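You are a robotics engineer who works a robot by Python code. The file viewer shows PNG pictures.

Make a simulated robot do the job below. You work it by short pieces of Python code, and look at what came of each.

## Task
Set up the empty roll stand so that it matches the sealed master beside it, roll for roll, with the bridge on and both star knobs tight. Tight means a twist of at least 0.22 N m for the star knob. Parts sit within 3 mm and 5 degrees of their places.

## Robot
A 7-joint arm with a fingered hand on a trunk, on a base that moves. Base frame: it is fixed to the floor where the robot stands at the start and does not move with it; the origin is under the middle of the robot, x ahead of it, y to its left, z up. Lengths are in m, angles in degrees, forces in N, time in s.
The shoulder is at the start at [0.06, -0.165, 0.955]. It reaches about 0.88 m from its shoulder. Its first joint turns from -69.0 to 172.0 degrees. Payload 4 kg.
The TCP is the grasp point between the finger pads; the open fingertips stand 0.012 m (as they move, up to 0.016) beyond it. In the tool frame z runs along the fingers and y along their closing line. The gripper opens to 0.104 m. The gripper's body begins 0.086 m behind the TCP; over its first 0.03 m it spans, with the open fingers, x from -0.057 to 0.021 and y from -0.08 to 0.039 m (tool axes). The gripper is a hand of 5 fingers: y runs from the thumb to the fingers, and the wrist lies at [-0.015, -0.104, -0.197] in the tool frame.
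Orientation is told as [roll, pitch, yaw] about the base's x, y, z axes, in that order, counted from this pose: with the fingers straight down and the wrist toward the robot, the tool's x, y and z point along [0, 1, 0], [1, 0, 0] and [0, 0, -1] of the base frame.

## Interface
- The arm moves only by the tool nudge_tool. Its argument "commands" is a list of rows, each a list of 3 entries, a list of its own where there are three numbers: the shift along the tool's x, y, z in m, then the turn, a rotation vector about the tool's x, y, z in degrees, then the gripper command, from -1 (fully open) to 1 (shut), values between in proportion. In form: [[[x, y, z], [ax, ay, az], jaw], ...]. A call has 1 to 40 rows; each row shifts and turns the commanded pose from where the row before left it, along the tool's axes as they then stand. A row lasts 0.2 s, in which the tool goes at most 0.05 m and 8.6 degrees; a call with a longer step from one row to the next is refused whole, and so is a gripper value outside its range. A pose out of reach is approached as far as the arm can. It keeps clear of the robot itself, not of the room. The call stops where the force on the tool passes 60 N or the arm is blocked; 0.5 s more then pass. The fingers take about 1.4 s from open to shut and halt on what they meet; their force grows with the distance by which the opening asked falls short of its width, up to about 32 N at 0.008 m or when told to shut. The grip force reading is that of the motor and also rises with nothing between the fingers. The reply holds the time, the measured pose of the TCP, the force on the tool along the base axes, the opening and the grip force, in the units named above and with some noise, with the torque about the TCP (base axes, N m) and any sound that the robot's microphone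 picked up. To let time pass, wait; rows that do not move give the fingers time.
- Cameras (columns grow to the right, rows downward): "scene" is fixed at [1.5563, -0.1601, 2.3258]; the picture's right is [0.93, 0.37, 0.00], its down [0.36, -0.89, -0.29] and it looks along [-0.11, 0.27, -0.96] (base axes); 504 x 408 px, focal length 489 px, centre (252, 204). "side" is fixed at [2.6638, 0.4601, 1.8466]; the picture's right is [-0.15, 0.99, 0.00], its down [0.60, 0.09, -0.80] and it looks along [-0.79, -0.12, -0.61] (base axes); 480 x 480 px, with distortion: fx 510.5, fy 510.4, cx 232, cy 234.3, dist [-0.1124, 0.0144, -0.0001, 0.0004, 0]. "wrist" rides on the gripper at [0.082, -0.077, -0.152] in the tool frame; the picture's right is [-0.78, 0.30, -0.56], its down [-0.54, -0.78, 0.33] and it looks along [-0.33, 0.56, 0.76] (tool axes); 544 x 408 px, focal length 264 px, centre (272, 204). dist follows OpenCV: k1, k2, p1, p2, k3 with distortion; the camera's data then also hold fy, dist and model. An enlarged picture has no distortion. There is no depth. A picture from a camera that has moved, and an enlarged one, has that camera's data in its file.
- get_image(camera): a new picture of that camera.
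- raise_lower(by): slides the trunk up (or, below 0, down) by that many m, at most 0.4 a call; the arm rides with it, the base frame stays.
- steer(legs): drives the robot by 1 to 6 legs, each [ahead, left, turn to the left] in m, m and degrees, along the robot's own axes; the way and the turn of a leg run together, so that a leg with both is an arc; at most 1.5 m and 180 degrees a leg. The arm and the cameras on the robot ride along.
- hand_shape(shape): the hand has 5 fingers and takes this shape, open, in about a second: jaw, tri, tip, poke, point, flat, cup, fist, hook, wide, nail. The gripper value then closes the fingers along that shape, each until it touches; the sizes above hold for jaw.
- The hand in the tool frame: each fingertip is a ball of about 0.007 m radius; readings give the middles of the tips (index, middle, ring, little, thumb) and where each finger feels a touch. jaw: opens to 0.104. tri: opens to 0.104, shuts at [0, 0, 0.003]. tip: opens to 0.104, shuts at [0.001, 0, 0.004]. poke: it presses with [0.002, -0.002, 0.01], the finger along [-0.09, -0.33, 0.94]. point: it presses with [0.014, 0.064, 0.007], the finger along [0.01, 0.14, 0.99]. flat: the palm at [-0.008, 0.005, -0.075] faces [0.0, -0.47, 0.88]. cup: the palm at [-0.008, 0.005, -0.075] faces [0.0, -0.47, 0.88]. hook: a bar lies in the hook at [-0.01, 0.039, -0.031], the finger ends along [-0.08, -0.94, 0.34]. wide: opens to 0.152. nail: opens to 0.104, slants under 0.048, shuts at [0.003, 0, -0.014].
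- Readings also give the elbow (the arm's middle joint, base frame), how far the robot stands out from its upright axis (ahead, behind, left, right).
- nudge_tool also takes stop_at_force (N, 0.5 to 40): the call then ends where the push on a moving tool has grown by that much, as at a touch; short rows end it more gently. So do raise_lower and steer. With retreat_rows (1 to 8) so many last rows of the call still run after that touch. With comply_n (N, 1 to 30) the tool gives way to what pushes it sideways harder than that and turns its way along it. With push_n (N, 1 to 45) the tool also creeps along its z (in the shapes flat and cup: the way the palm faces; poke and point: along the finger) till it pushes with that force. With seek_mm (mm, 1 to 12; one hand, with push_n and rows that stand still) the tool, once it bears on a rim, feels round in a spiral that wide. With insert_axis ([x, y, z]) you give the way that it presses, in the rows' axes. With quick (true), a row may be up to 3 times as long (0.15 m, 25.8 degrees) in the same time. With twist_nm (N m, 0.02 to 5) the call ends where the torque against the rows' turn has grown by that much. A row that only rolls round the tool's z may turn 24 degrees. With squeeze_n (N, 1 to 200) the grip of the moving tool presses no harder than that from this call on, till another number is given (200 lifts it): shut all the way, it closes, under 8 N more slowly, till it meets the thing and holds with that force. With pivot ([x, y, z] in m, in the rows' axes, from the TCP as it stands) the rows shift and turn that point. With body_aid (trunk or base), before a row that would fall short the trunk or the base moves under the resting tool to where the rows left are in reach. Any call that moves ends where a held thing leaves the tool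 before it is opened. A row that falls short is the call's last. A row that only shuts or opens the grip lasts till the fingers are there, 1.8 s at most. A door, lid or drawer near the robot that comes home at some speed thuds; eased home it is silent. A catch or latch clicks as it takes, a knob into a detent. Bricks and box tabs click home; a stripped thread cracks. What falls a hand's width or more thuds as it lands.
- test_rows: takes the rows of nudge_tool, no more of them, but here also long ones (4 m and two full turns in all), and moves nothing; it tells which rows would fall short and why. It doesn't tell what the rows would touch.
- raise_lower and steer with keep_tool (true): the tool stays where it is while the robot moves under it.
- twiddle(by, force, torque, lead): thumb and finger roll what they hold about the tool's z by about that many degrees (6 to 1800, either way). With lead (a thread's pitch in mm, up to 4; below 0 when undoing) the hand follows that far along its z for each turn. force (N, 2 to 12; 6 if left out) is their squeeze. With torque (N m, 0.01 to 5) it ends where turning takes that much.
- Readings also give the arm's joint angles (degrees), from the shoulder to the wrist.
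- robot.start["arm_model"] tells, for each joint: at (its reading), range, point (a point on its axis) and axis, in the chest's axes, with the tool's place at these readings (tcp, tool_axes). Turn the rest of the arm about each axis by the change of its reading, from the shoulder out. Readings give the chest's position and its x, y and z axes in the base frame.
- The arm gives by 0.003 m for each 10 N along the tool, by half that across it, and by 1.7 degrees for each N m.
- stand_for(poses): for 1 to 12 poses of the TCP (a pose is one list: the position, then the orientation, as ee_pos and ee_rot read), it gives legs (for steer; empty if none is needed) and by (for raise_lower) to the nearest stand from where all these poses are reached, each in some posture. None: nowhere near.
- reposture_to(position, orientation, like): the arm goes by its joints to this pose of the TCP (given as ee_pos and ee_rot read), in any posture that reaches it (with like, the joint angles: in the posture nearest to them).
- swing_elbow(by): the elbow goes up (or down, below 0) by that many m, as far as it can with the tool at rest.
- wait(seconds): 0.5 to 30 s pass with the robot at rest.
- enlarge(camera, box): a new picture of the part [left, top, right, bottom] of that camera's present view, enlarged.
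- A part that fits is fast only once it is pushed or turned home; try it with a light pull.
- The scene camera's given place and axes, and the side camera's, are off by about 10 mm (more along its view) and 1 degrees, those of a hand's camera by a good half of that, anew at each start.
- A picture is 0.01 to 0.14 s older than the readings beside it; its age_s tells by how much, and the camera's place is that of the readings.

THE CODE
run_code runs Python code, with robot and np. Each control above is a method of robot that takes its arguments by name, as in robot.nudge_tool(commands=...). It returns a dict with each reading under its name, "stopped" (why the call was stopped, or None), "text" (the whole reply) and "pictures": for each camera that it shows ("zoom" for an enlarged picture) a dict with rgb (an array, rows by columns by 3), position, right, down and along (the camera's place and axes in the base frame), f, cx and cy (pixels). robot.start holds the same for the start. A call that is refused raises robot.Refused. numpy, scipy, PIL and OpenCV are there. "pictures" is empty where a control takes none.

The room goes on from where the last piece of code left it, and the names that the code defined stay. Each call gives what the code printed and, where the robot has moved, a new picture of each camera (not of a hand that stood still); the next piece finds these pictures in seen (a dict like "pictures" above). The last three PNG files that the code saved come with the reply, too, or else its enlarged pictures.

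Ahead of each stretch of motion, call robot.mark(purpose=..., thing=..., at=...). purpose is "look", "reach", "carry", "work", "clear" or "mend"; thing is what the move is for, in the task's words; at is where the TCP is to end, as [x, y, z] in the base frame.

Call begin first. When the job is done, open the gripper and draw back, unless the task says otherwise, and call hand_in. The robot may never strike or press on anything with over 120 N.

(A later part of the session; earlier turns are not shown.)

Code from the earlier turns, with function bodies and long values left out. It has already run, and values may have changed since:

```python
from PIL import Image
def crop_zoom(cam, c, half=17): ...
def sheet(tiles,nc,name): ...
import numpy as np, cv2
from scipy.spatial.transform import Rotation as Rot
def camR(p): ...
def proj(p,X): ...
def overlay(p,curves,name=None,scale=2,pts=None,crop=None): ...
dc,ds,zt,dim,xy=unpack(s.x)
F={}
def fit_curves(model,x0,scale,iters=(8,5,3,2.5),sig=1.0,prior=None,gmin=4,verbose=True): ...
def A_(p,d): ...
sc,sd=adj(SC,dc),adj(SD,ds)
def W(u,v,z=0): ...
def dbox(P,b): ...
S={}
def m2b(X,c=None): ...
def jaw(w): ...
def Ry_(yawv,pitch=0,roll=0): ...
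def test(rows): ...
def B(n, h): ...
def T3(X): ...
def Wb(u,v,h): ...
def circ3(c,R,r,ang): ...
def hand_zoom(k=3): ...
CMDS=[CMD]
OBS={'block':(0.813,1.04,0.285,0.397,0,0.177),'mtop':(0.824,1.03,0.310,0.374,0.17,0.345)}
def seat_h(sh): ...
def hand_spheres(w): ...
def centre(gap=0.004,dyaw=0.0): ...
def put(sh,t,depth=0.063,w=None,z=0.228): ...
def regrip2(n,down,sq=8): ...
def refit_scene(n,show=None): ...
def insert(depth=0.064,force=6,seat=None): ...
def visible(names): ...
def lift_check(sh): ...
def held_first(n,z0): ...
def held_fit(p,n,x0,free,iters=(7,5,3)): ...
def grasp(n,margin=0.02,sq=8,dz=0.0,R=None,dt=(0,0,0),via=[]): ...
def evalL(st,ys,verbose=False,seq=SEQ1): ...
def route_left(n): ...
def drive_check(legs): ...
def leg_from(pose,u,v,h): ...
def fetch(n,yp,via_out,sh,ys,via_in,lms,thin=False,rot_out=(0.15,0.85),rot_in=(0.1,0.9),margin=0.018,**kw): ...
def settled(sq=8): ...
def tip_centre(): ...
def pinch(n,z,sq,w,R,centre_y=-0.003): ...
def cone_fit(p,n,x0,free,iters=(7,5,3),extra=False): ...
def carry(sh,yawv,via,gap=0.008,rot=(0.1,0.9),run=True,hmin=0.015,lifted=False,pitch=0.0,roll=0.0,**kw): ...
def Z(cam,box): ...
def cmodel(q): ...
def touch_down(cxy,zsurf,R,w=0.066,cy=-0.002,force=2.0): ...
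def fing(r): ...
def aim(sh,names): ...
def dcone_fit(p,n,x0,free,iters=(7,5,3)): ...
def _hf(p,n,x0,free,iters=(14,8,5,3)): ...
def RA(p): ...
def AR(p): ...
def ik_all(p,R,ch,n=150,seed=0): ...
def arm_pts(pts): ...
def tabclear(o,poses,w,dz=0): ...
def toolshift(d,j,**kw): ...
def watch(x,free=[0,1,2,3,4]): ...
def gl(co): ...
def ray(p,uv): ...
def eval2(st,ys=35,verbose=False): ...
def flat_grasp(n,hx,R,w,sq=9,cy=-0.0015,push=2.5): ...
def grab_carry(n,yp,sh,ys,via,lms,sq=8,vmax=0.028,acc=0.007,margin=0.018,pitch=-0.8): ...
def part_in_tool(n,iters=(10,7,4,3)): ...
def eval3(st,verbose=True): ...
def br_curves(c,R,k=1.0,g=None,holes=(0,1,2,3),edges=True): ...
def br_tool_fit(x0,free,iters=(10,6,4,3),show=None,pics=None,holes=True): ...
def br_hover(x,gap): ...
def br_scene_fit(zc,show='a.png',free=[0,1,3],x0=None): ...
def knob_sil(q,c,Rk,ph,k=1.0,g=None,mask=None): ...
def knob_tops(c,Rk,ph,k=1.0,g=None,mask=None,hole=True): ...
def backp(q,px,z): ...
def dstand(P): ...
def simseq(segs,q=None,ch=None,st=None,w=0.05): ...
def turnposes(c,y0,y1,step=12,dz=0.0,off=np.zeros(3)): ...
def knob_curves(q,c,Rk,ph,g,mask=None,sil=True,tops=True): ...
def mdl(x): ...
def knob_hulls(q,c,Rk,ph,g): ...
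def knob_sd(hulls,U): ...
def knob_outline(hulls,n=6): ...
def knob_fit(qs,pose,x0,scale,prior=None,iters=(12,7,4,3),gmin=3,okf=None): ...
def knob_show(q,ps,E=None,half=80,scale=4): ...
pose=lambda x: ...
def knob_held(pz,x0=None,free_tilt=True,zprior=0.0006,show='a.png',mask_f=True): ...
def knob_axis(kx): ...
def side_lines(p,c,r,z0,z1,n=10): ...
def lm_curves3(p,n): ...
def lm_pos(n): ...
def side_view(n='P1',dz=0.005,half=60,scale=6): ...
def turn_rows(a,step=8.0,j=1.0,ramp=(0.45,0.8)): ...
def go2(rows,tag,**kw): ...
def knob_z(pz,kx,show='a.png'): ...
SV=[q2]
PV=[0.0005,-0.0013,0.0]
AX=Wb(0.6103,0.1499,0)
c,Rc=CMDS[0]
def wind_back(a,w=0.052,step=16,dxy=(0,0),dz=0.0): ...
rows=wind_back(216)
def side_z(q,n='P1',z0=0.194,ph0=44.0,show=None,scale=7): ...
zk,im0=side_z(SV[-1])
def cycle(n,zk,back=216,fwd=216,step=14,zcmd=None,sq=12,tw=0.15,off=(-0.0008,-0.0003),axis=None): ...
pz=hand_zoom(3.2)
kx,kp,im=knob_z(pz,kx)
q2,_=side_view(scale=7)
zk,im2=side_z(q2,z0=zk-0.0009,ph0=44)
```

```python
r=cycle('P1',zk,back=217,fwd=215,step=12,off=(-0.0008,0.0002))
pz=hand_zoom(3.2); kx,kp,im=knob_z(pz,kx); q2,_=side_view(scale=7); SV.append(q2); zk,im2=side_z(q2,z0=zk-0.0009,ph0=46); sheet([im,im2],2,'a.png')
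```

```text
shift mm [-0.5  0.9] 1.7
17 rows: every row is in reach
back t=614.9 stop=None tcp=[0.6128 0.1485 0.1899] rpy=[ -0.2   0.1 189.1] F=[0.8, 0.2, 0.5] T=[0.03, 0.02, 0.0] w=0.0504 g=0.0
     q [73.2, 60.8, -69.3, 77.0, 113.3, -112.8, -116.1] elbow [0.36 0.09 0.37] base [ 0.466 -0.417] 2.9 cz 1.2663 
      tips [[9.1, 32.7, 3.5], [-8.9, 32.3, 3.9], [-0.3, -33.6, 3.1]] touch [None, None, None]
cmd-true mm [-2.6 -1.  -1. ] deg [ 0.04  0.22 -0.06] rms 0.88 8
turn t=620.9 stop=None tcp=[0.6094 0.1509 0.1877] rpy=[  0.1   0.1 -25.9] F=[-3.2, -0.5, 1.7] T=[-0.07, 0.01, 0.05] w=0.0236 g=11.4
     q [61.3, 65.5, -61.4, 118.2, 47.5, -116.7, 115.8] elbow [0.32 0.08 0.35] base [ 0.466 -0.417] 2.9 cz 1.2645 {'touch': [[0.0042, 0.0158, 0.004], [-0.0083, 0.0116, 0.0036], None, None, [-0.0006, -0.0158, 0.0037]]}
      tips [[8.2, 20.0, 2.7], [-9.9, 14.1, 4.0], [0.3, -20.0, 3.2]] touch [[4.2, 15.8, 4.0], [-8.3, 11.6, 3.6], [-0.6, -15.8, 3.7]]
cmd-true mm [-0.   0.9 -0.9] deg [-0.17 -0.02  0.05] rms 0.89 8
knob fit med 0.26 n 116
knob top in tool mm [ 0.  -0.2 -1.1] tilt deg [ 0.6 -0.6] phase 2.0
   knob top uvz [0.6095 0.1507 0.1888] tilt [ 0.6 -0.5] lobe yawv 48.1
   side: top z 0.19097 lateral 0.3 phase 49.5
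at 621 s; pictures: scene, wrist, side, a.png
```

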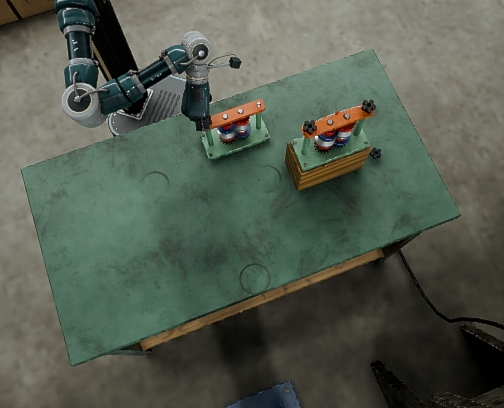

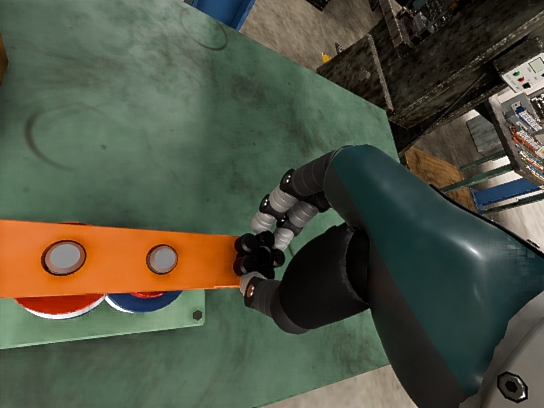

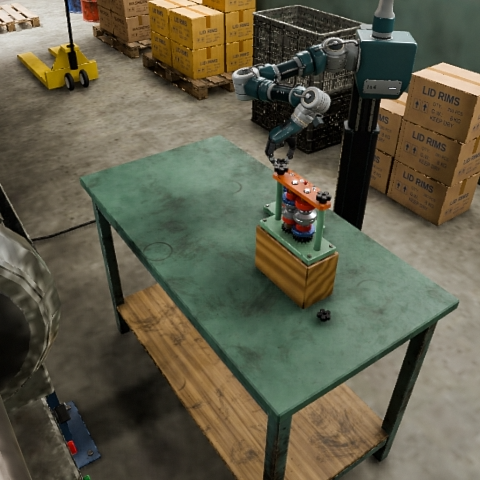

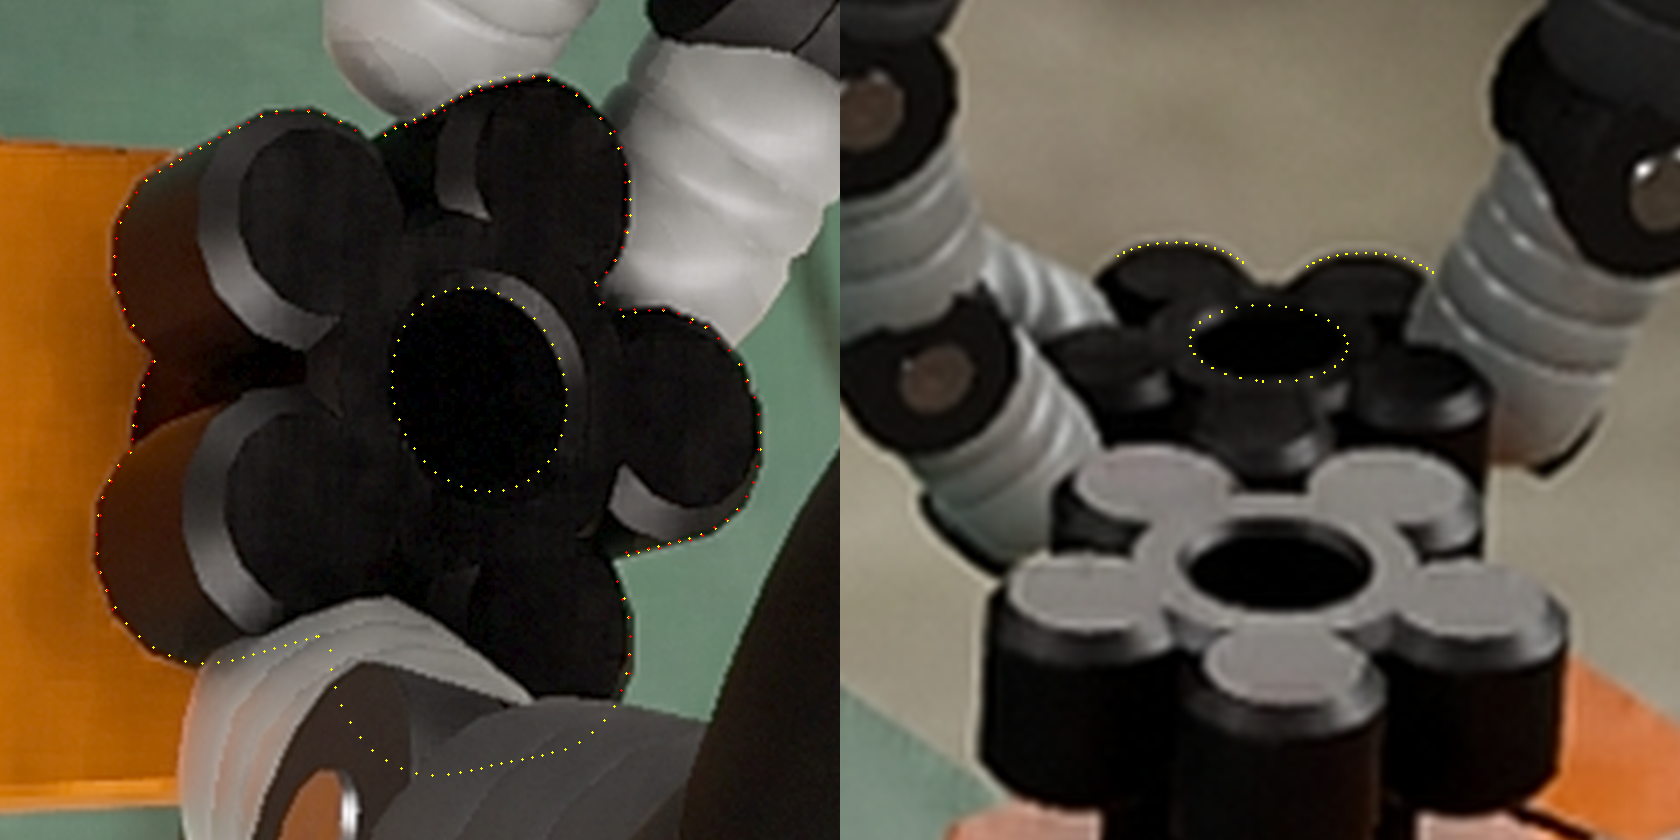

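```python
r=cycle('P1',zk,back=216,fwd=215,step=8,off=(-0.0008,0.0),sq=14)
pz=hand_zoom(3.2); kx,kp,im=knob_z(pz,kx); q2,_=side_view(scale=7); SV.append(q2); lob=(np.degrees(np.arctan2(*(kp[1]@[np.cos(kp[2]),np.sin(kp[2]),0])[1::-1]))+47.8)%72; zk,im2=side_z(q2,z0=zk-0.0007,ph0=lob); sheet([im,im2],2,'a.png')
```

```text
shift mm [-0.9 -1. ] 1.1
17 rows: every row is in reach
back t=626.7 stop=None tcp=[0.6099 0.1479 0.1886] rpy=[ -0.    0.1 190.1] F=[0.3, -0.4, -0.5] T=[0.01, -0.03, 0.0] w=0.0501 g=0.1
     q [71.6, 60.6, -66.7, 77.3, 112.2, -114.1, -116.5] elbow [0.36 0.09 0.37] base [ 0.466 -0.417] 2.9 cz 1.2627 
      tips [[8.1, 31.8, 3.8], [-9.9, 31.4, 3.8], [0.0, -33.4, 3.1]] touch [None, None, None]
cmd-true mm [ 0.1 -0.1 -0.8] deg [ 0.04  0.06 -0.02] rms 0.99 8
turn t=634.7 stop=None tcp=[0.6079 0.1509 0.1852] rpy=[ -0.1  -0.1 -24.9] F=[-1.4, -3.5, 0.6] T=[-0.03, 0.02, 0.01] w=0.021 g=13.8
     q [59.5, 65.4, -59.3, 118.5, 46.6, -117.0, 114.2] elbow [0.32 0.08 0.35] base [ 0.466 -0.417] 2.9 cz 1.2638 {'touch': [[0.0072, 0.015, 0.0024], [-0.0058, 0.0094, 0.0056], None, None, [0.0001, -0.017, 0.0034]]}
      tips [[8.3, 19.5, 3.7], [-8.1, 13.1, 5.7], [-0.1, -21.5, 3.1]] touch [[7.2, 15.0, 2.4], [-5.8, 9.4, 5.6], [0.1, -17.0, 3.4]]
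cmd-true mm [0.2 0.7 0.6] deg [ 0.04 -0.07  0.12] rms 0.9 8
knob fit med 0.34 n 115
knob top in tool mm [ 0.9 -1.4 -1.7] tilt deg [ 0.3 -0.4] phase 4.5
   knob top uvz [0.6093 0.15   0.1869] tilt [ 0.6 -0.1] lobe yawv 51.5
   side: top z 0.19011 lateral 0.2 phase 52.8
at 635 s; pictures: scene, wrist, side, a.png
```

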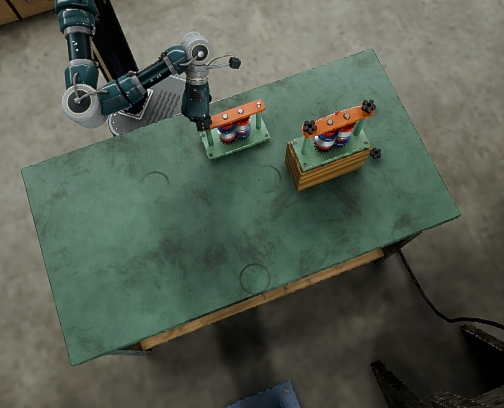

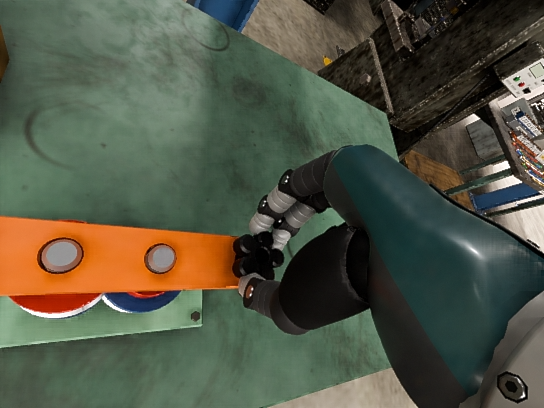

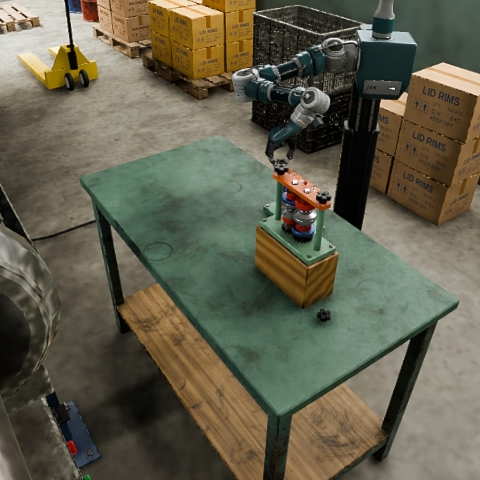

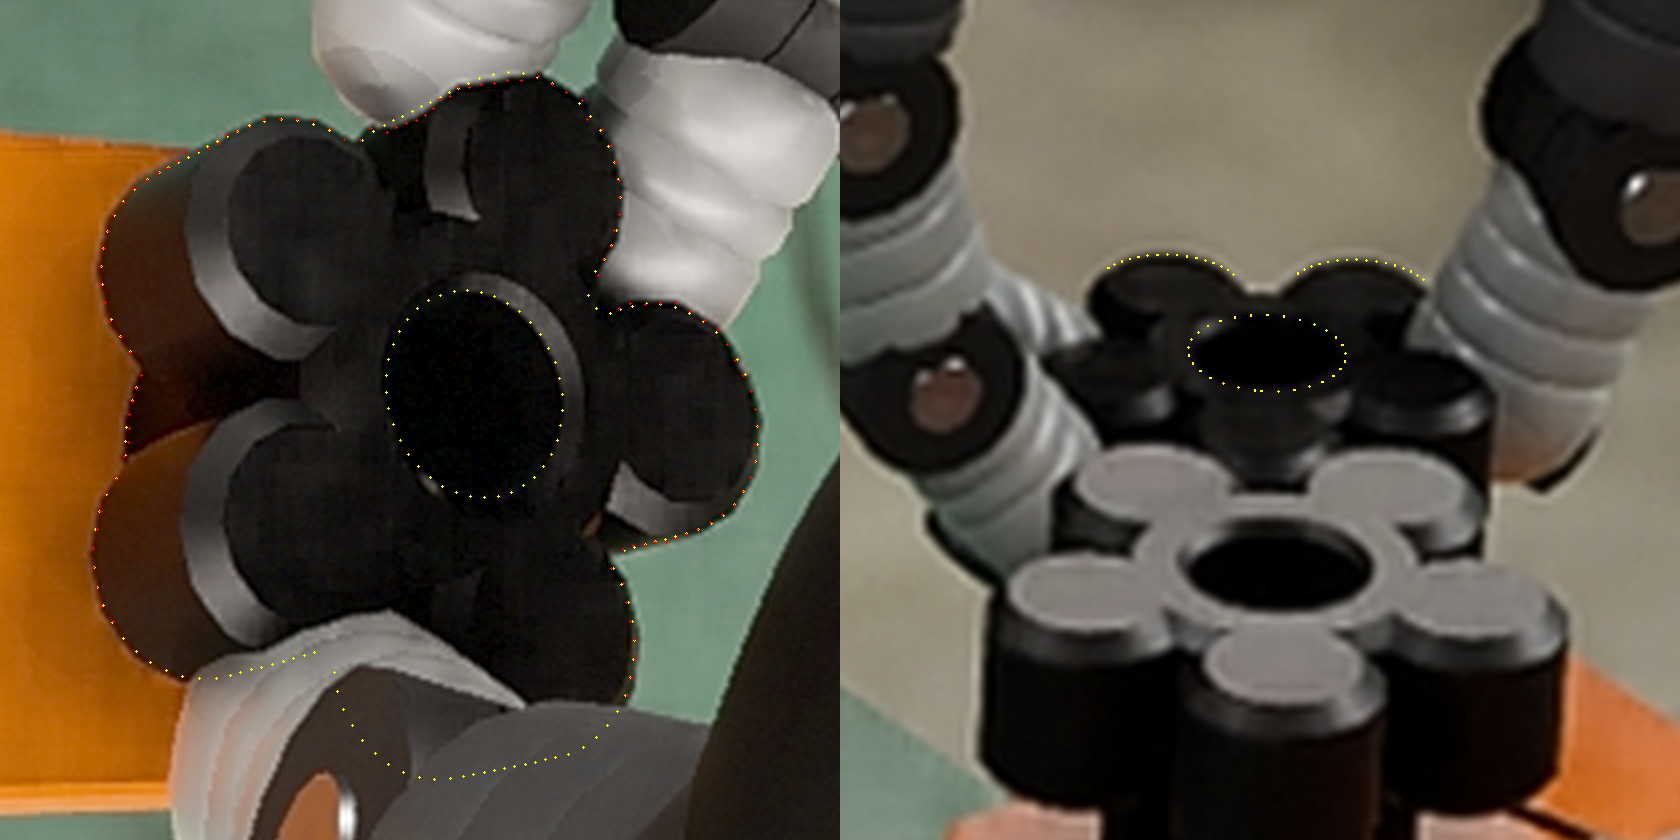

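```python
r=cycle('P1',zk,back=216,fwd=214,step=8,off=(-0.0004,0.0),sq=20)
def knob_report(n,zk,dz):
    global kx,kp,pz
    pz=hand_zoom(3.2); kx,kp,im=knob_z(pz,kx); q2,_=side_view(n,scale=7); SV.append(q2); lob=(np.degrees(np.arctan2(*(kp[1]@[np.cos(kp[2]),np.sin(kp[2]),0])[1::-1]))+47.8)%72; zk,im2=side_z(q2,n,z0=zk-dz,ph0=lob); sheet([im,im2],2,'a.png'); return zk
zk=knob_report('P1',zk,0.0005)
```

```text
shift mm [0.4 0.2] 1.2
17 rows: every row is in reach
back t=639.6 stop=None tcp=[0.6108 0.1487 0.1851] rpy=[  0.    0.1 191.4] F=[0.8, -0.6, -0.7] T=[0.0, 0.0, -0.02] w=0.0509 g=0.0
     q [73.1, 60.4, -68.8, 76.9, 112.5, -114.3, -117.8] elbow [0.36 0.09 0.37] base [ 0.466 -0.417] 2.9 cz 1.2606 
      tips [[8.0, 32.5, 3.3], [-8.1, 31.8, 4.5], [0.1, -34.2, 3.0]] touch [None, None, None]
cmd-true mm [-0.8  0.1  1.6] deg [ 0.14  0.17 -0.21] rms 0.86 8
turn t=647.7 stop=None tcp=[0.6097 0.1492 0.1834] rpy=[  0.2  -0.1 -22.7] F=[-2.2, 3.2, 1.9] T=[-0.04, -0.04, 0.0] w=0.0219 g=20.3
     q [59.3, 66.3, -59.3, 119.3, 46.3, -115.2, 112.6] elbow [0.32 0.08 0.34] base [ 0.466 -0.417] 3.0 cz 1.2602 {'touch': [[0.0062, 0.0165, 0.0036], [-0.0066, 0.0129, 0.0035], None, None, [-0.0004, -0.0161, 0.0022]]}
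      tips [[8.8, 18.1, 4.3], [-8.7, 15.6, 2.4], [-0.9, -19.0, 1.7]] touch [[6.2, 16.5, 3.6], [-6.6, 12.9, 3.5], [-0.4, -16.1, 2.2]]
cmd-true mm [ 0.3 -2.3 -0. ] deg [ 0.05  0.18 -0.3 ] rms 0.9 8
knob fit med 0.28 n 116
knob top in tool mm [-0.3  0.4 -2.9] tilt deg [ 0.1 -1. ] phase 4.6
   knob top uvz [0.6093 0.1494 0.1863] tilt [0.7 0.3] lobe yawv 54.0
   side: top z 0.18918 lateral 0.1 phase 55.2
at 648 s; pictures: scene, wrist, side, a.png
```

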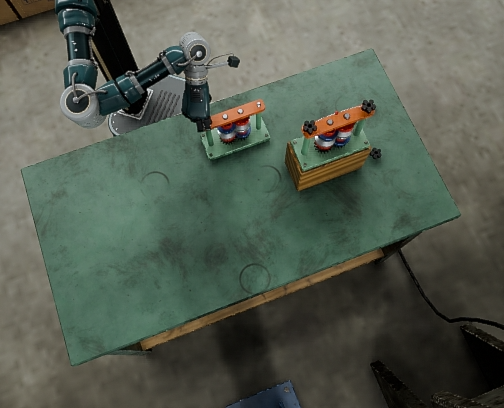

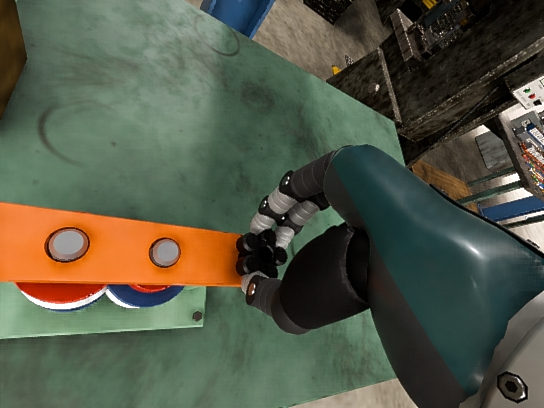

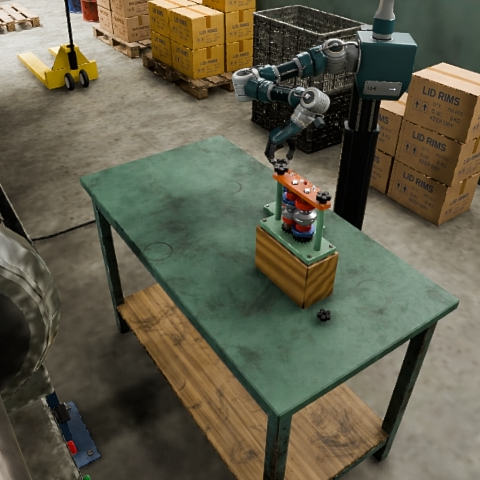

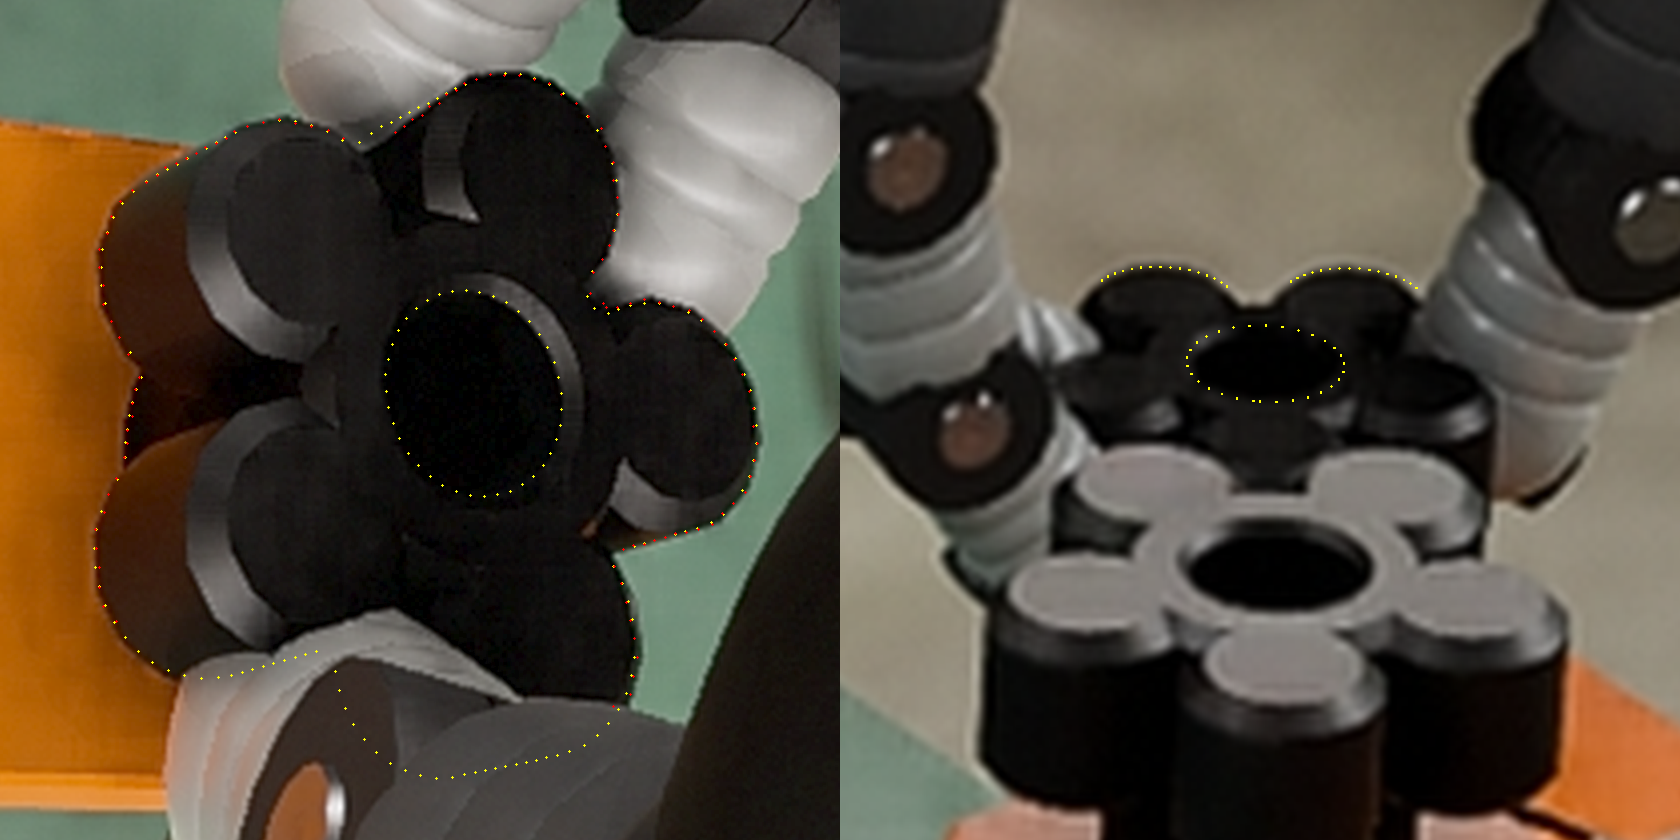

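```python
r=cycle('P1',zk+0.0003,back=216,fwd=216,step=8,off=(-0.0004,0.0),sq=20)
zk=knob_report('P1',zk,0.0005)
```

```text
shift mm [0.3 0.8] 3.2
17 rows: every row is in reach
back t=652.7 stop=None tcp=[0.6103 0.1486 0.186 ] rpy=[  0.   -0.5 193.2] F=[0.3, 0.5, -0.4] T=[0.01, -0.03, -0.04] w=0.05 g=0.1
     q [73.2, 59.9, -69.3, 76.4, 112.3, -115.1, -119.5] elbow [0.36 0.09 0.37] base [ 0.466 -0.417] 2.9 cz 1.2624 
      tips [[8.7, 31.9, 3.7], [-9.0, 31.8, 3.8], [0.0, -32.2, 3.5]] touch [None, None, None]
cmd-true mm [-0.2 -0.2  0.8] deg [-0.21 -0.46 -0.19] rms 0.9 8
turn t=661.1 stop=stopped in row 30: the torque grew by the amount asked; the commanded pose is now the measured one tcp=[0.6079 0.1509 0.1854] rpy=[  0.2   0.1 -18.6] F=[-0.1, 2.2, 0.2] T=[-0.02, -0.05, 0.14] w=0.0204 g=19.7
     q [59.1, 67.9, -59.5, 120.6, 46.1, -112.1, 109.4] elbow [0.31 0.08 0.35] base [ 0.466 -0.417] 2.9 cz 1.2623 {'touch': [[0.0062, 0.0149, 0.0038], [-0.0064, 0.0119, 0.0027], None, None, [-0.0002, -0.0155, 0.0016]], 'stopped in row 30': 'the torque grew by the amount asked; the commanded pose is now the measured one'}
      tips [[9.2, 17.9, 3.3], [-8.7, 14.1, 3.3], [-1.2, -19.6, 2.9]] touch [[6.2, 14.9, 3.8], [-6.4, 11.9, 2.7], [-0.2, -15.5, 1.6]]
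cmd-true mm [1.1 1.2 0.1] deg [-0.11 -0.13 -0.22] rms 0.87 8
knob fit med 0.37 n 107
knob top in tool mm [ 0.  -0.3 -1.6] tilt deg [ 0.3 -0.7] phase 4.2
   knob top uvz [0.608  0.1506 0.187 ] tilt [ 0.6 -0.2] lobe yawv 57.6
   side: top z 0.18839 lateral -0.1 phase 57.8
at 661 s; pictures: scene, wrist, side, a.png
```

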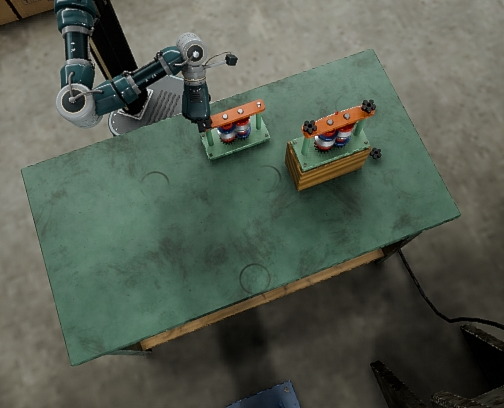

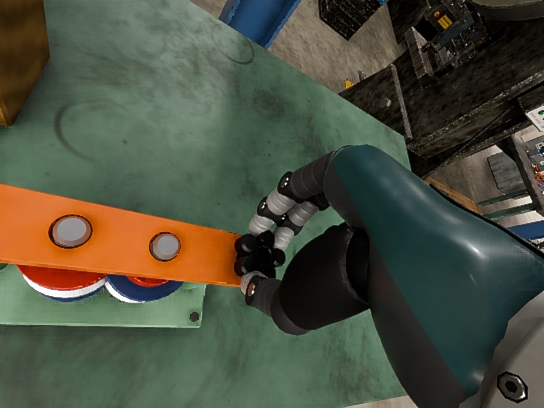

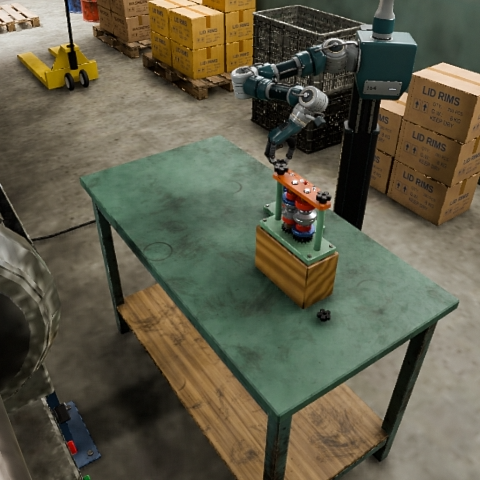

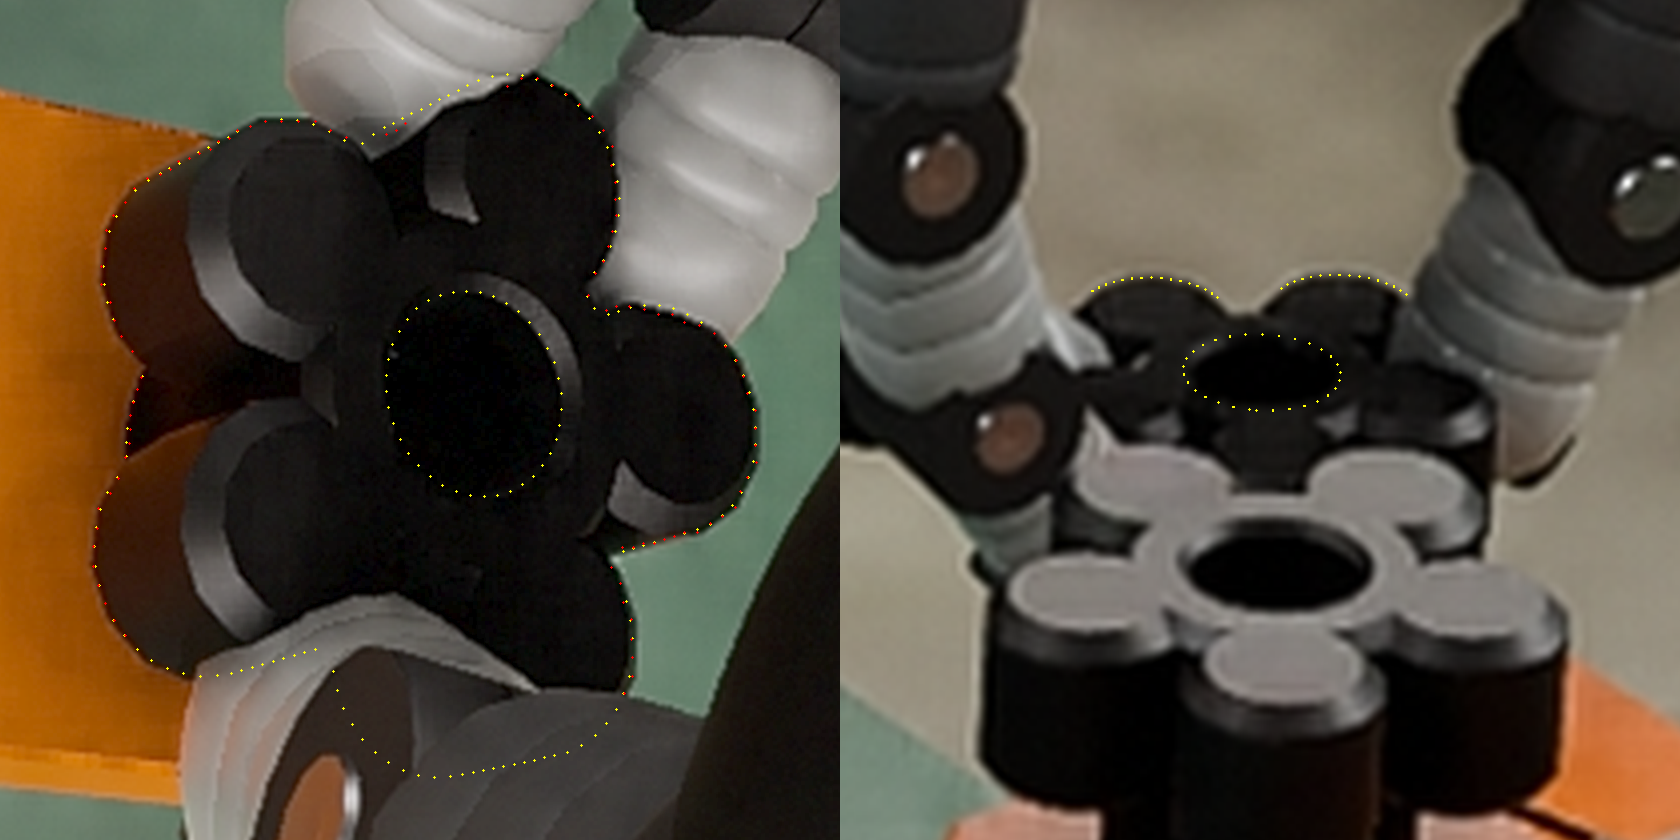

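```python
for a in(10,14,18,22): print(a,test(turn_rows(a,2.0,ramp=(1,))))
amax=max([a for a in(6,10,14,18,22) if robot.test_rows(commands=turn_rows(a,2.0,ramp=(1,)))['text'].startswith('every')])
r=go2(turn_rows(amax,2.0,ramp=(1,)),'tighten',pivot=PV,twist_nm=0.18,squeeze_n=28)
print(r['text'][:420])
zk=knob_report('P1',zk,0.0)
```

```text
5 rows: every row is in reach
10 True
7 rows: every row is in reach
14 True
9 rows: every row is in reach
18 True
11 rows: every row is in reach
22 True
tighten t=663.8 stop=None tcp=[0.6102 0.1496 0.1853] rpy=[ -0.1   0.1 -40.2] F=[-1.1, 3.9, -0.8] T=[-0.04, -0.03, 0.28] w=0.0177 g=27.9
     q [83.1, 64.0, -87.5, 113.1, 60.4, -115.4, 134.7] elbow [0.35 0.09 0.4 ] base [ 0.466 -0.417] 3.0 cz 1.2653 {'touch': [[0.0095, 0.0117, 0.0027], [-0.0069, 0.0122, 0.0036], None, None, [-0.0009, -0.0148, 0.0023]]}
      tips [[11.1, 11.4, 1.9], [-8.4, 14.1, 2.6], [-1.3, -19.5, 2.1]] touch [[9.5, 11.7, 2.7], [-6.9, 12.2, 3.6], [-0.9, -14.8, 2.3]]
cmd-true mm [-0.6 -1.2  0.1] deg [ 0.21 -0.2  -0.52] rms 0.83 8
clock: 663.8
ee_pos: [1.1844, 0.3955, 1.0339]
ee_rot: [-0.1, 0.1, -88.0]
wrist_force: [-1.1, 3.9, -0.8]
wrist_torque: [-0.04, -0.03, 0.28]
gripper_width: 0.0177
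grasp_force: 27.9
shape: tri
fingertips: [[0.0111, 0.0114, 0.0019], [-0.0084, 0.0141, 0.0026], [-0.0249, -0.0039, -0.0658], [-0.0372, -0.0048, -0.0709], [-0.0013, -0.0195, 0.0021]]
touch: [[0.0095, 0.0117, 0.0027], [-0.0069, 0.0122, 0.0036], -, -, [-0.0009, -
knob fit med 0.31 n 99
knob top in tool mm [-0.5  0.4 -1.5] tilt deg [ 0.3 -0.8] phase 7.8
   knob top uvz [0.6095 0.1495 0.1868] tilt [ 0.9 -0.3] lobe yawv 39.5
   side: top z 0.18847 lateral -0.2 phase 39.4
at 664 s; pictures: scene, wrist, side, a.png
```

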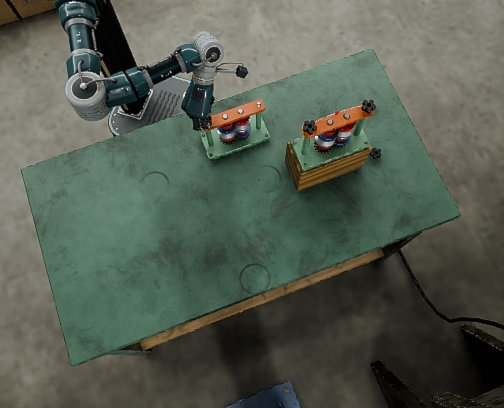

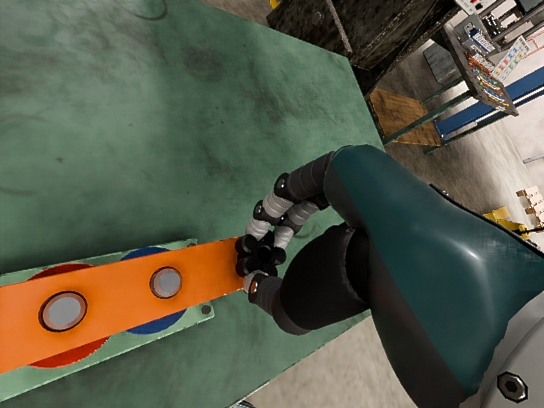

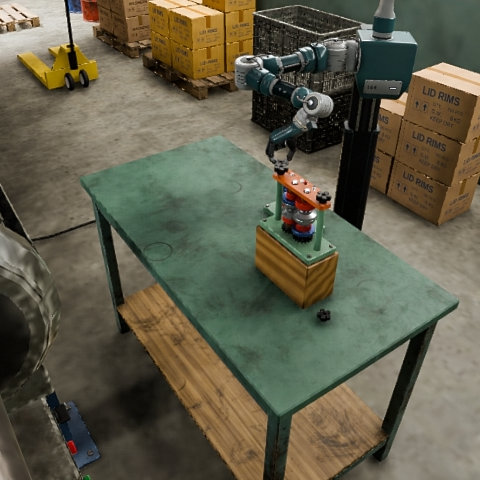

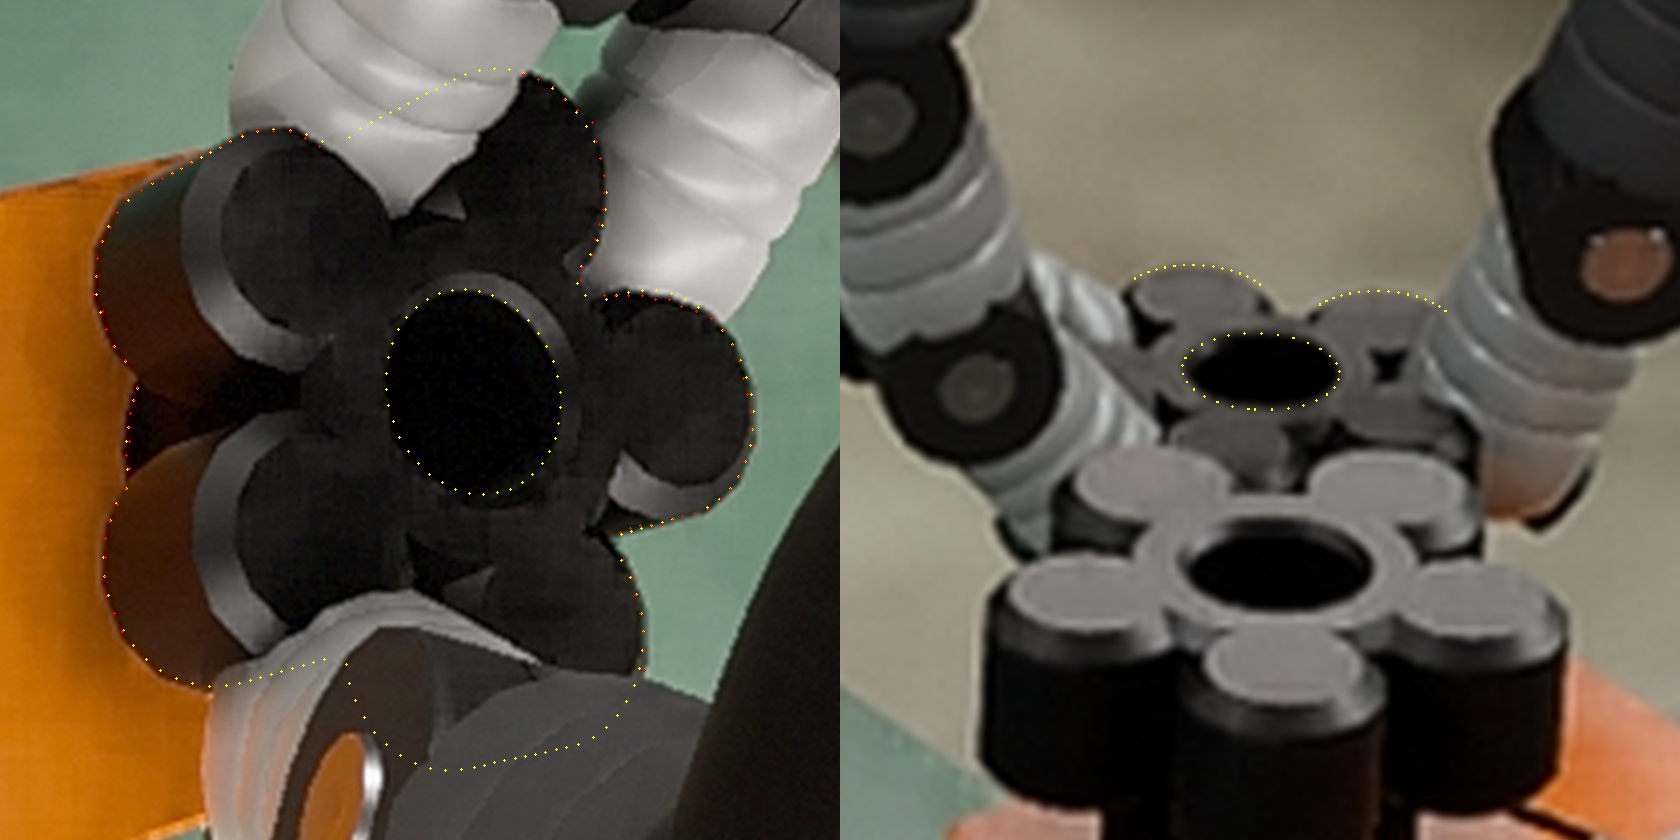

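```python
rows=turn_rows(8,2.0,ramp=(1,))
if test(rows):
    r=go2(rows,'tighten',pivot=PV,twist_nm=0.10)
    zk=knob_report('P1',zk,0.0)
    print([robot.test_rows(commands=[[[0,0,0],[0,0,0],1.0]]).get('wrist_torque') for i in range(3)])
    g=robot.get_image(camera='side'); print(g.keys())
```

```text
4 rows: every row is in reach
tighten t=665.0 stop=None tcp=[0.6097 0.1499 0.1845] rpy=[ -0.1   0.3 -48.2] F=[-1.5, 4.9, 0.3] T=[-0.01, 0.03, 0.34] w=0.0173 g=28.0
     q [89.2, 62.3, -94.5, 110.2, 66.5, -115.6, 142.8] elbow [0.35 0.09 0.42] base [ 0.466 -0.417] 2.9 cz 1.2645 {'touch': [[0.0092, 0.0117, 0.0019], [-0.0073, 0.0123, 0.003], None, None, [0.0009, -0.0162, 0.0015]]}
      tips [[11.1, 11.4, 1.9], [-8.4, 14.1, 2.6], [-0.8, -18.7, 1.8]] touch [[9.2, 11.7, 1.9], [-7.3, 12.3, 3.0], [0.9, -16.2, 1.5]]
cmd-true mm [-0.8 -0.5  0.4] deg [-0.09 -0.08 -0.6 ] rms 0.86 7
knob fit med 0.27 n 97
knob top in tool mm [ 0.   0.2 -1.6] tilt deg [-0.  -0.8] phase 6.3
   knob top uvz [0.6096 0.1501 0.1862] tilt [ 0.8 -0.4] lobe yawv 30.1
   side: top z 0.18847 lateral -0.2 phase 29.5
[None, None, None]
dict_keys(['stopped', 'text', 'taken', 'pictures'])
at 665 s; pictures: scene, wrist, side, a.png
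```

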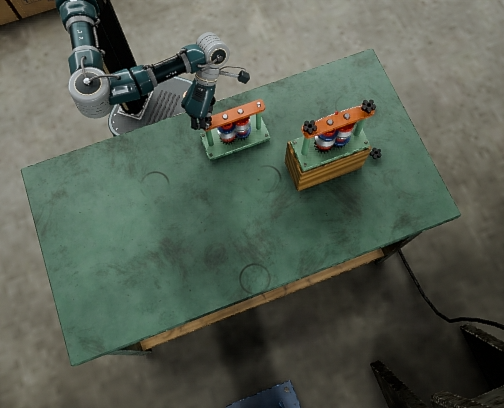

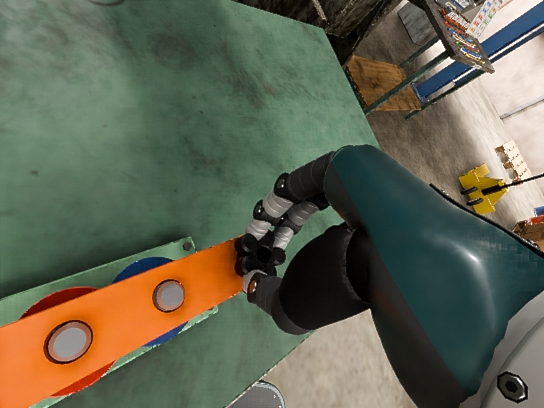

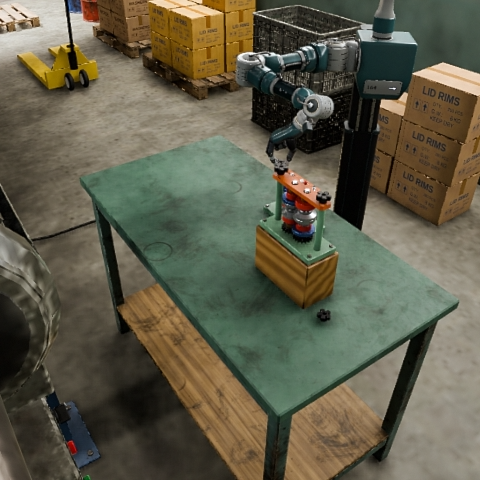

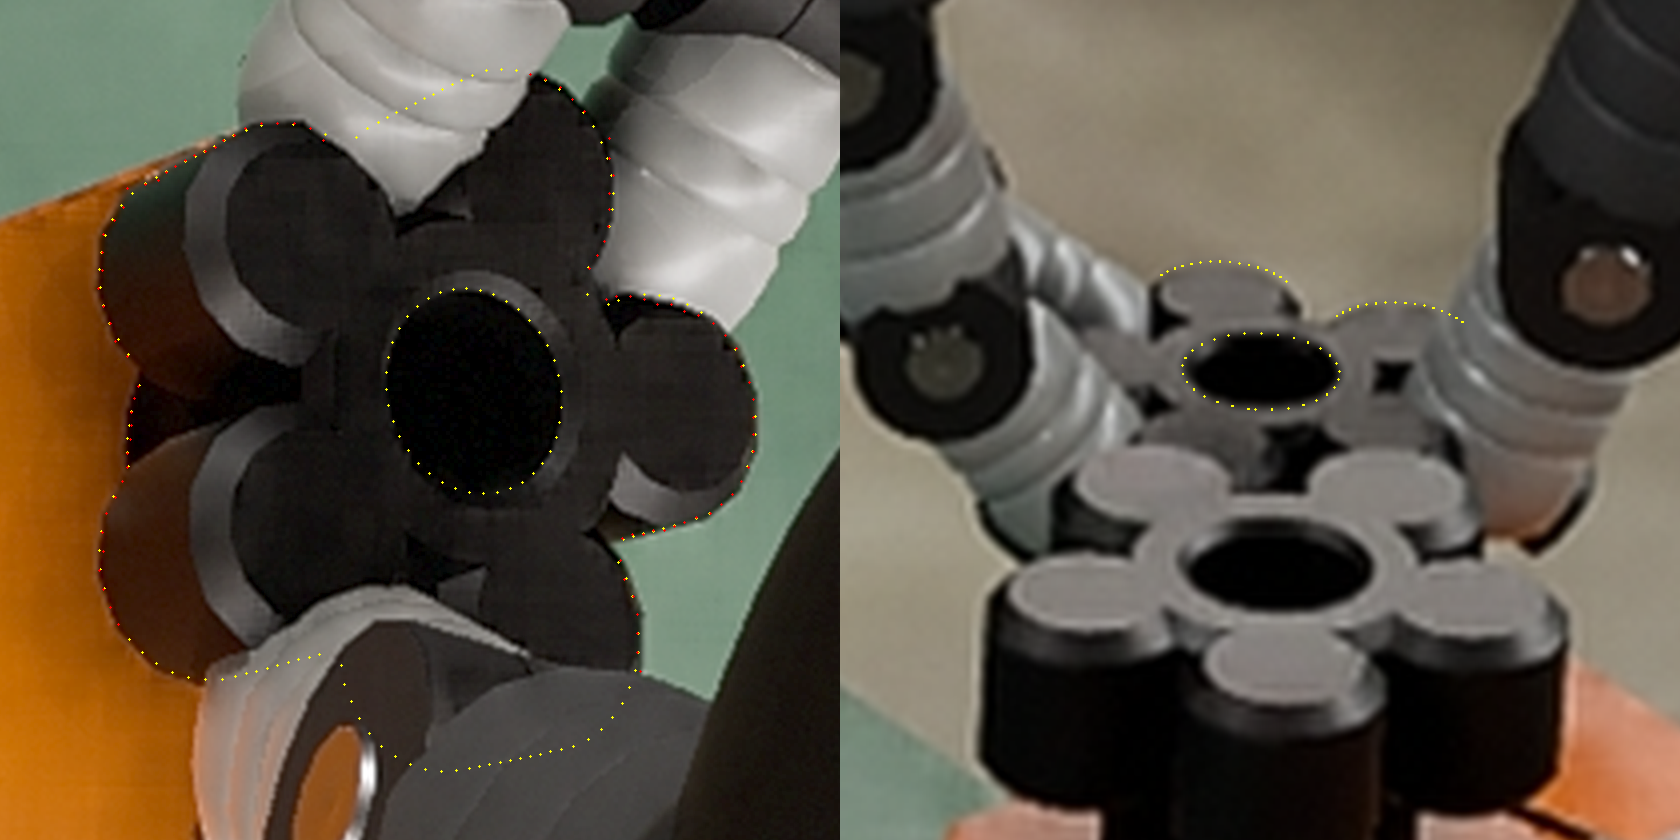

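```python
EU=m2b(W(1,0,zt))-m2b(W(0,0,zt)); EU/=np.linalg.norm(EU); EV=m2b(W(0,1,zt))-m2b(W(0,0,zt)); EV/=np.linalg.norm(EV)
def Rlean(yawv,tilt,dirv=90):
    """hand's top leans by tilt toward the direction dirv (yawv sense: 0=+v, 90=+u)"""
    d=np.cos(np.radians(dirv))*EV+np.sin(np.radians(dirv))*EU; ax=np.cross([0,0,1.],d); return Rot.from_rotvec(ax/np.linalg.norm(ax)*np.radians(tilt)).as_matrix()@Ry_(yawv)
def hand_clear(p,R,w):
    HS=hand_spheres(w); H=T3(p+HS[:,:3]@R.T); d=np.min([dbox(H,b)-HS[:,3] for b in OBS.values()],0); k=d.argmin(); return round(d[k]*1000,1),int(k)
K2=B('knob2',0.016)
for yv in(-109.6,-47,-37.6,-28,-20,0):
    o=[]
    for tl in(0,8,12,16,20):
        R=Rlean(yv,tl); o.append(hand_clear(K2-R@[0,-0.001,0.0035],R,0.048))
    print(yv,o)
R=Rlean(-37.6,14); print('tip heights mm',[(round((R@np.array(x))[2]*1000,1)) for x in([0.009,0.018,0],[-0.009,0.015,0],[0,-0.021,0])])
for dv in(90,70,52):
    for tl in (12,16,20):
        R=Rlean(-37.6,tl,dv); print(dv,tl,hand_clear(K2-R@[0,-0.001,0.0035],R,0.048),[(round((R@np.array(x))[2]*1000,1)) for x in([0.009,0.018,0],[-0.009,0.015,0],[0,-0.021,0])])
print(S['fingertips'])
p2,_=crop_zoom('scene',proj(sc,W(1.06,0.35,zt+0.08))[0]); q=A_(p2,dc); b=OBS['block']
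L=lambda a,b_: np.linspace(a,b_,25)
cv=[L(W(b[1],b[2],zt+z),W(b[1],b[3],zt+z)) for z in(0,0.152,0.177)]+[L(W(b[1],b[3],zt),W(b[1],b[3],zt+0.152))]
i1=overlay(q,cv,scale=1.8); p2=robot.enlarge(camera='side',box=[250,225,380,355])['pictures']['zoom']; i2=overlay(A_(p2,ds),cv+[L(W(b[1],b[2],zt),W(b[1],b[2],zt+0.152))],scale=1.53)
Sx=Image.new('RGB',(1650,735)); Sx.paste(i1,(0,0)); Sx.paste(i2,(910,0)); Sx.save('a.png')
```

```text
-109.6 [(np.float64(0.2), 5), (np.float64(7.1), 5), (np.float64(10.8), 5), (np.float64(14.7), 5), (np.float64(18.3), 0)]
-47 [(np.float64(-3.4), 12), (np.float64(7.5), 5), (np.float64(11.2), 5), (np.float64(15.0), 5), (np.float64(18.9), 4)]
-37.6 [(np.float64(-6.4), 12), (np.float64(5.3), 9), (np.float64(9.2), 9), (np.float64(13.3), 9), (np.float64(17.5), 9)]
-28 [(np.float64(-7.9), 12), (np.float64(3.5), 9), (np.float64(7.4), 9), (np.float64(11.5), 9), (np.float64(15.8), 9)]
-20 [(np.float64(-8.1), 12), (np.float64(3.1), 9), (np.float64(7.0), 9), (np.float64(11.1), 9), (np.float64(15.4), 9)]
0 [(np.float64(-3.9), 12), (np.float64(6.3), 9), (np.float64(10.2), 9), (np.float64(14.3), 9), (np.float64(18.5), 9)]
tip heights mm [np.float64(1.0), np.float64(3.9), np.float64(-3.1)]
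90 12 (np.float64(9.2), 9) [np.float64(0.8), np.float64(3.4), np.float64(-2.7)]
90 16 (np.float64(13.3), 9) [np.float64(1.1), np.float64(4.5), np.float64(-3.6)]
90 20 (np.float64(17.5), 9) [np.float64(1.4), np.float64(5.6), np.float64(-4.4)]
70 12 (np.float64(8.6), 9) [np.float64(-0.6), np.float64(2.7), np.float64(-1.3)]
70 16 (np.float64(12.4), 9) [np.float64(-0.8), np.float64(3.6), np.float64(-1.8)]
70 20 (np.float64(16.5), 9) [np.float64(-1.0), np.float64(4.5), np.float64(-2.2)]
52 12 (np.float64(6.8), 9) [np.float64(-1.9), np.float64(1.9), np.float64(0.0)]
52 16 (np.float64(10.0), 9) [np.float64(-2.5), np.float64(2.5), np.float64(0.0)]
52 20 (np.float64(13.3), 9) [np.float64(-3.1), np.float64(3.1), np.float64(0.0)]
[[0.0111, 0.0114, 0.0019], [-0.0084, 0.0141, 0.0026], [-0.0249, -0.0039, -0.0658], [-0.0372, -0.0048, -0.0709], [-0.0008, -0.0187, 0.0018]]
at 665 s; pictures: a.png
```

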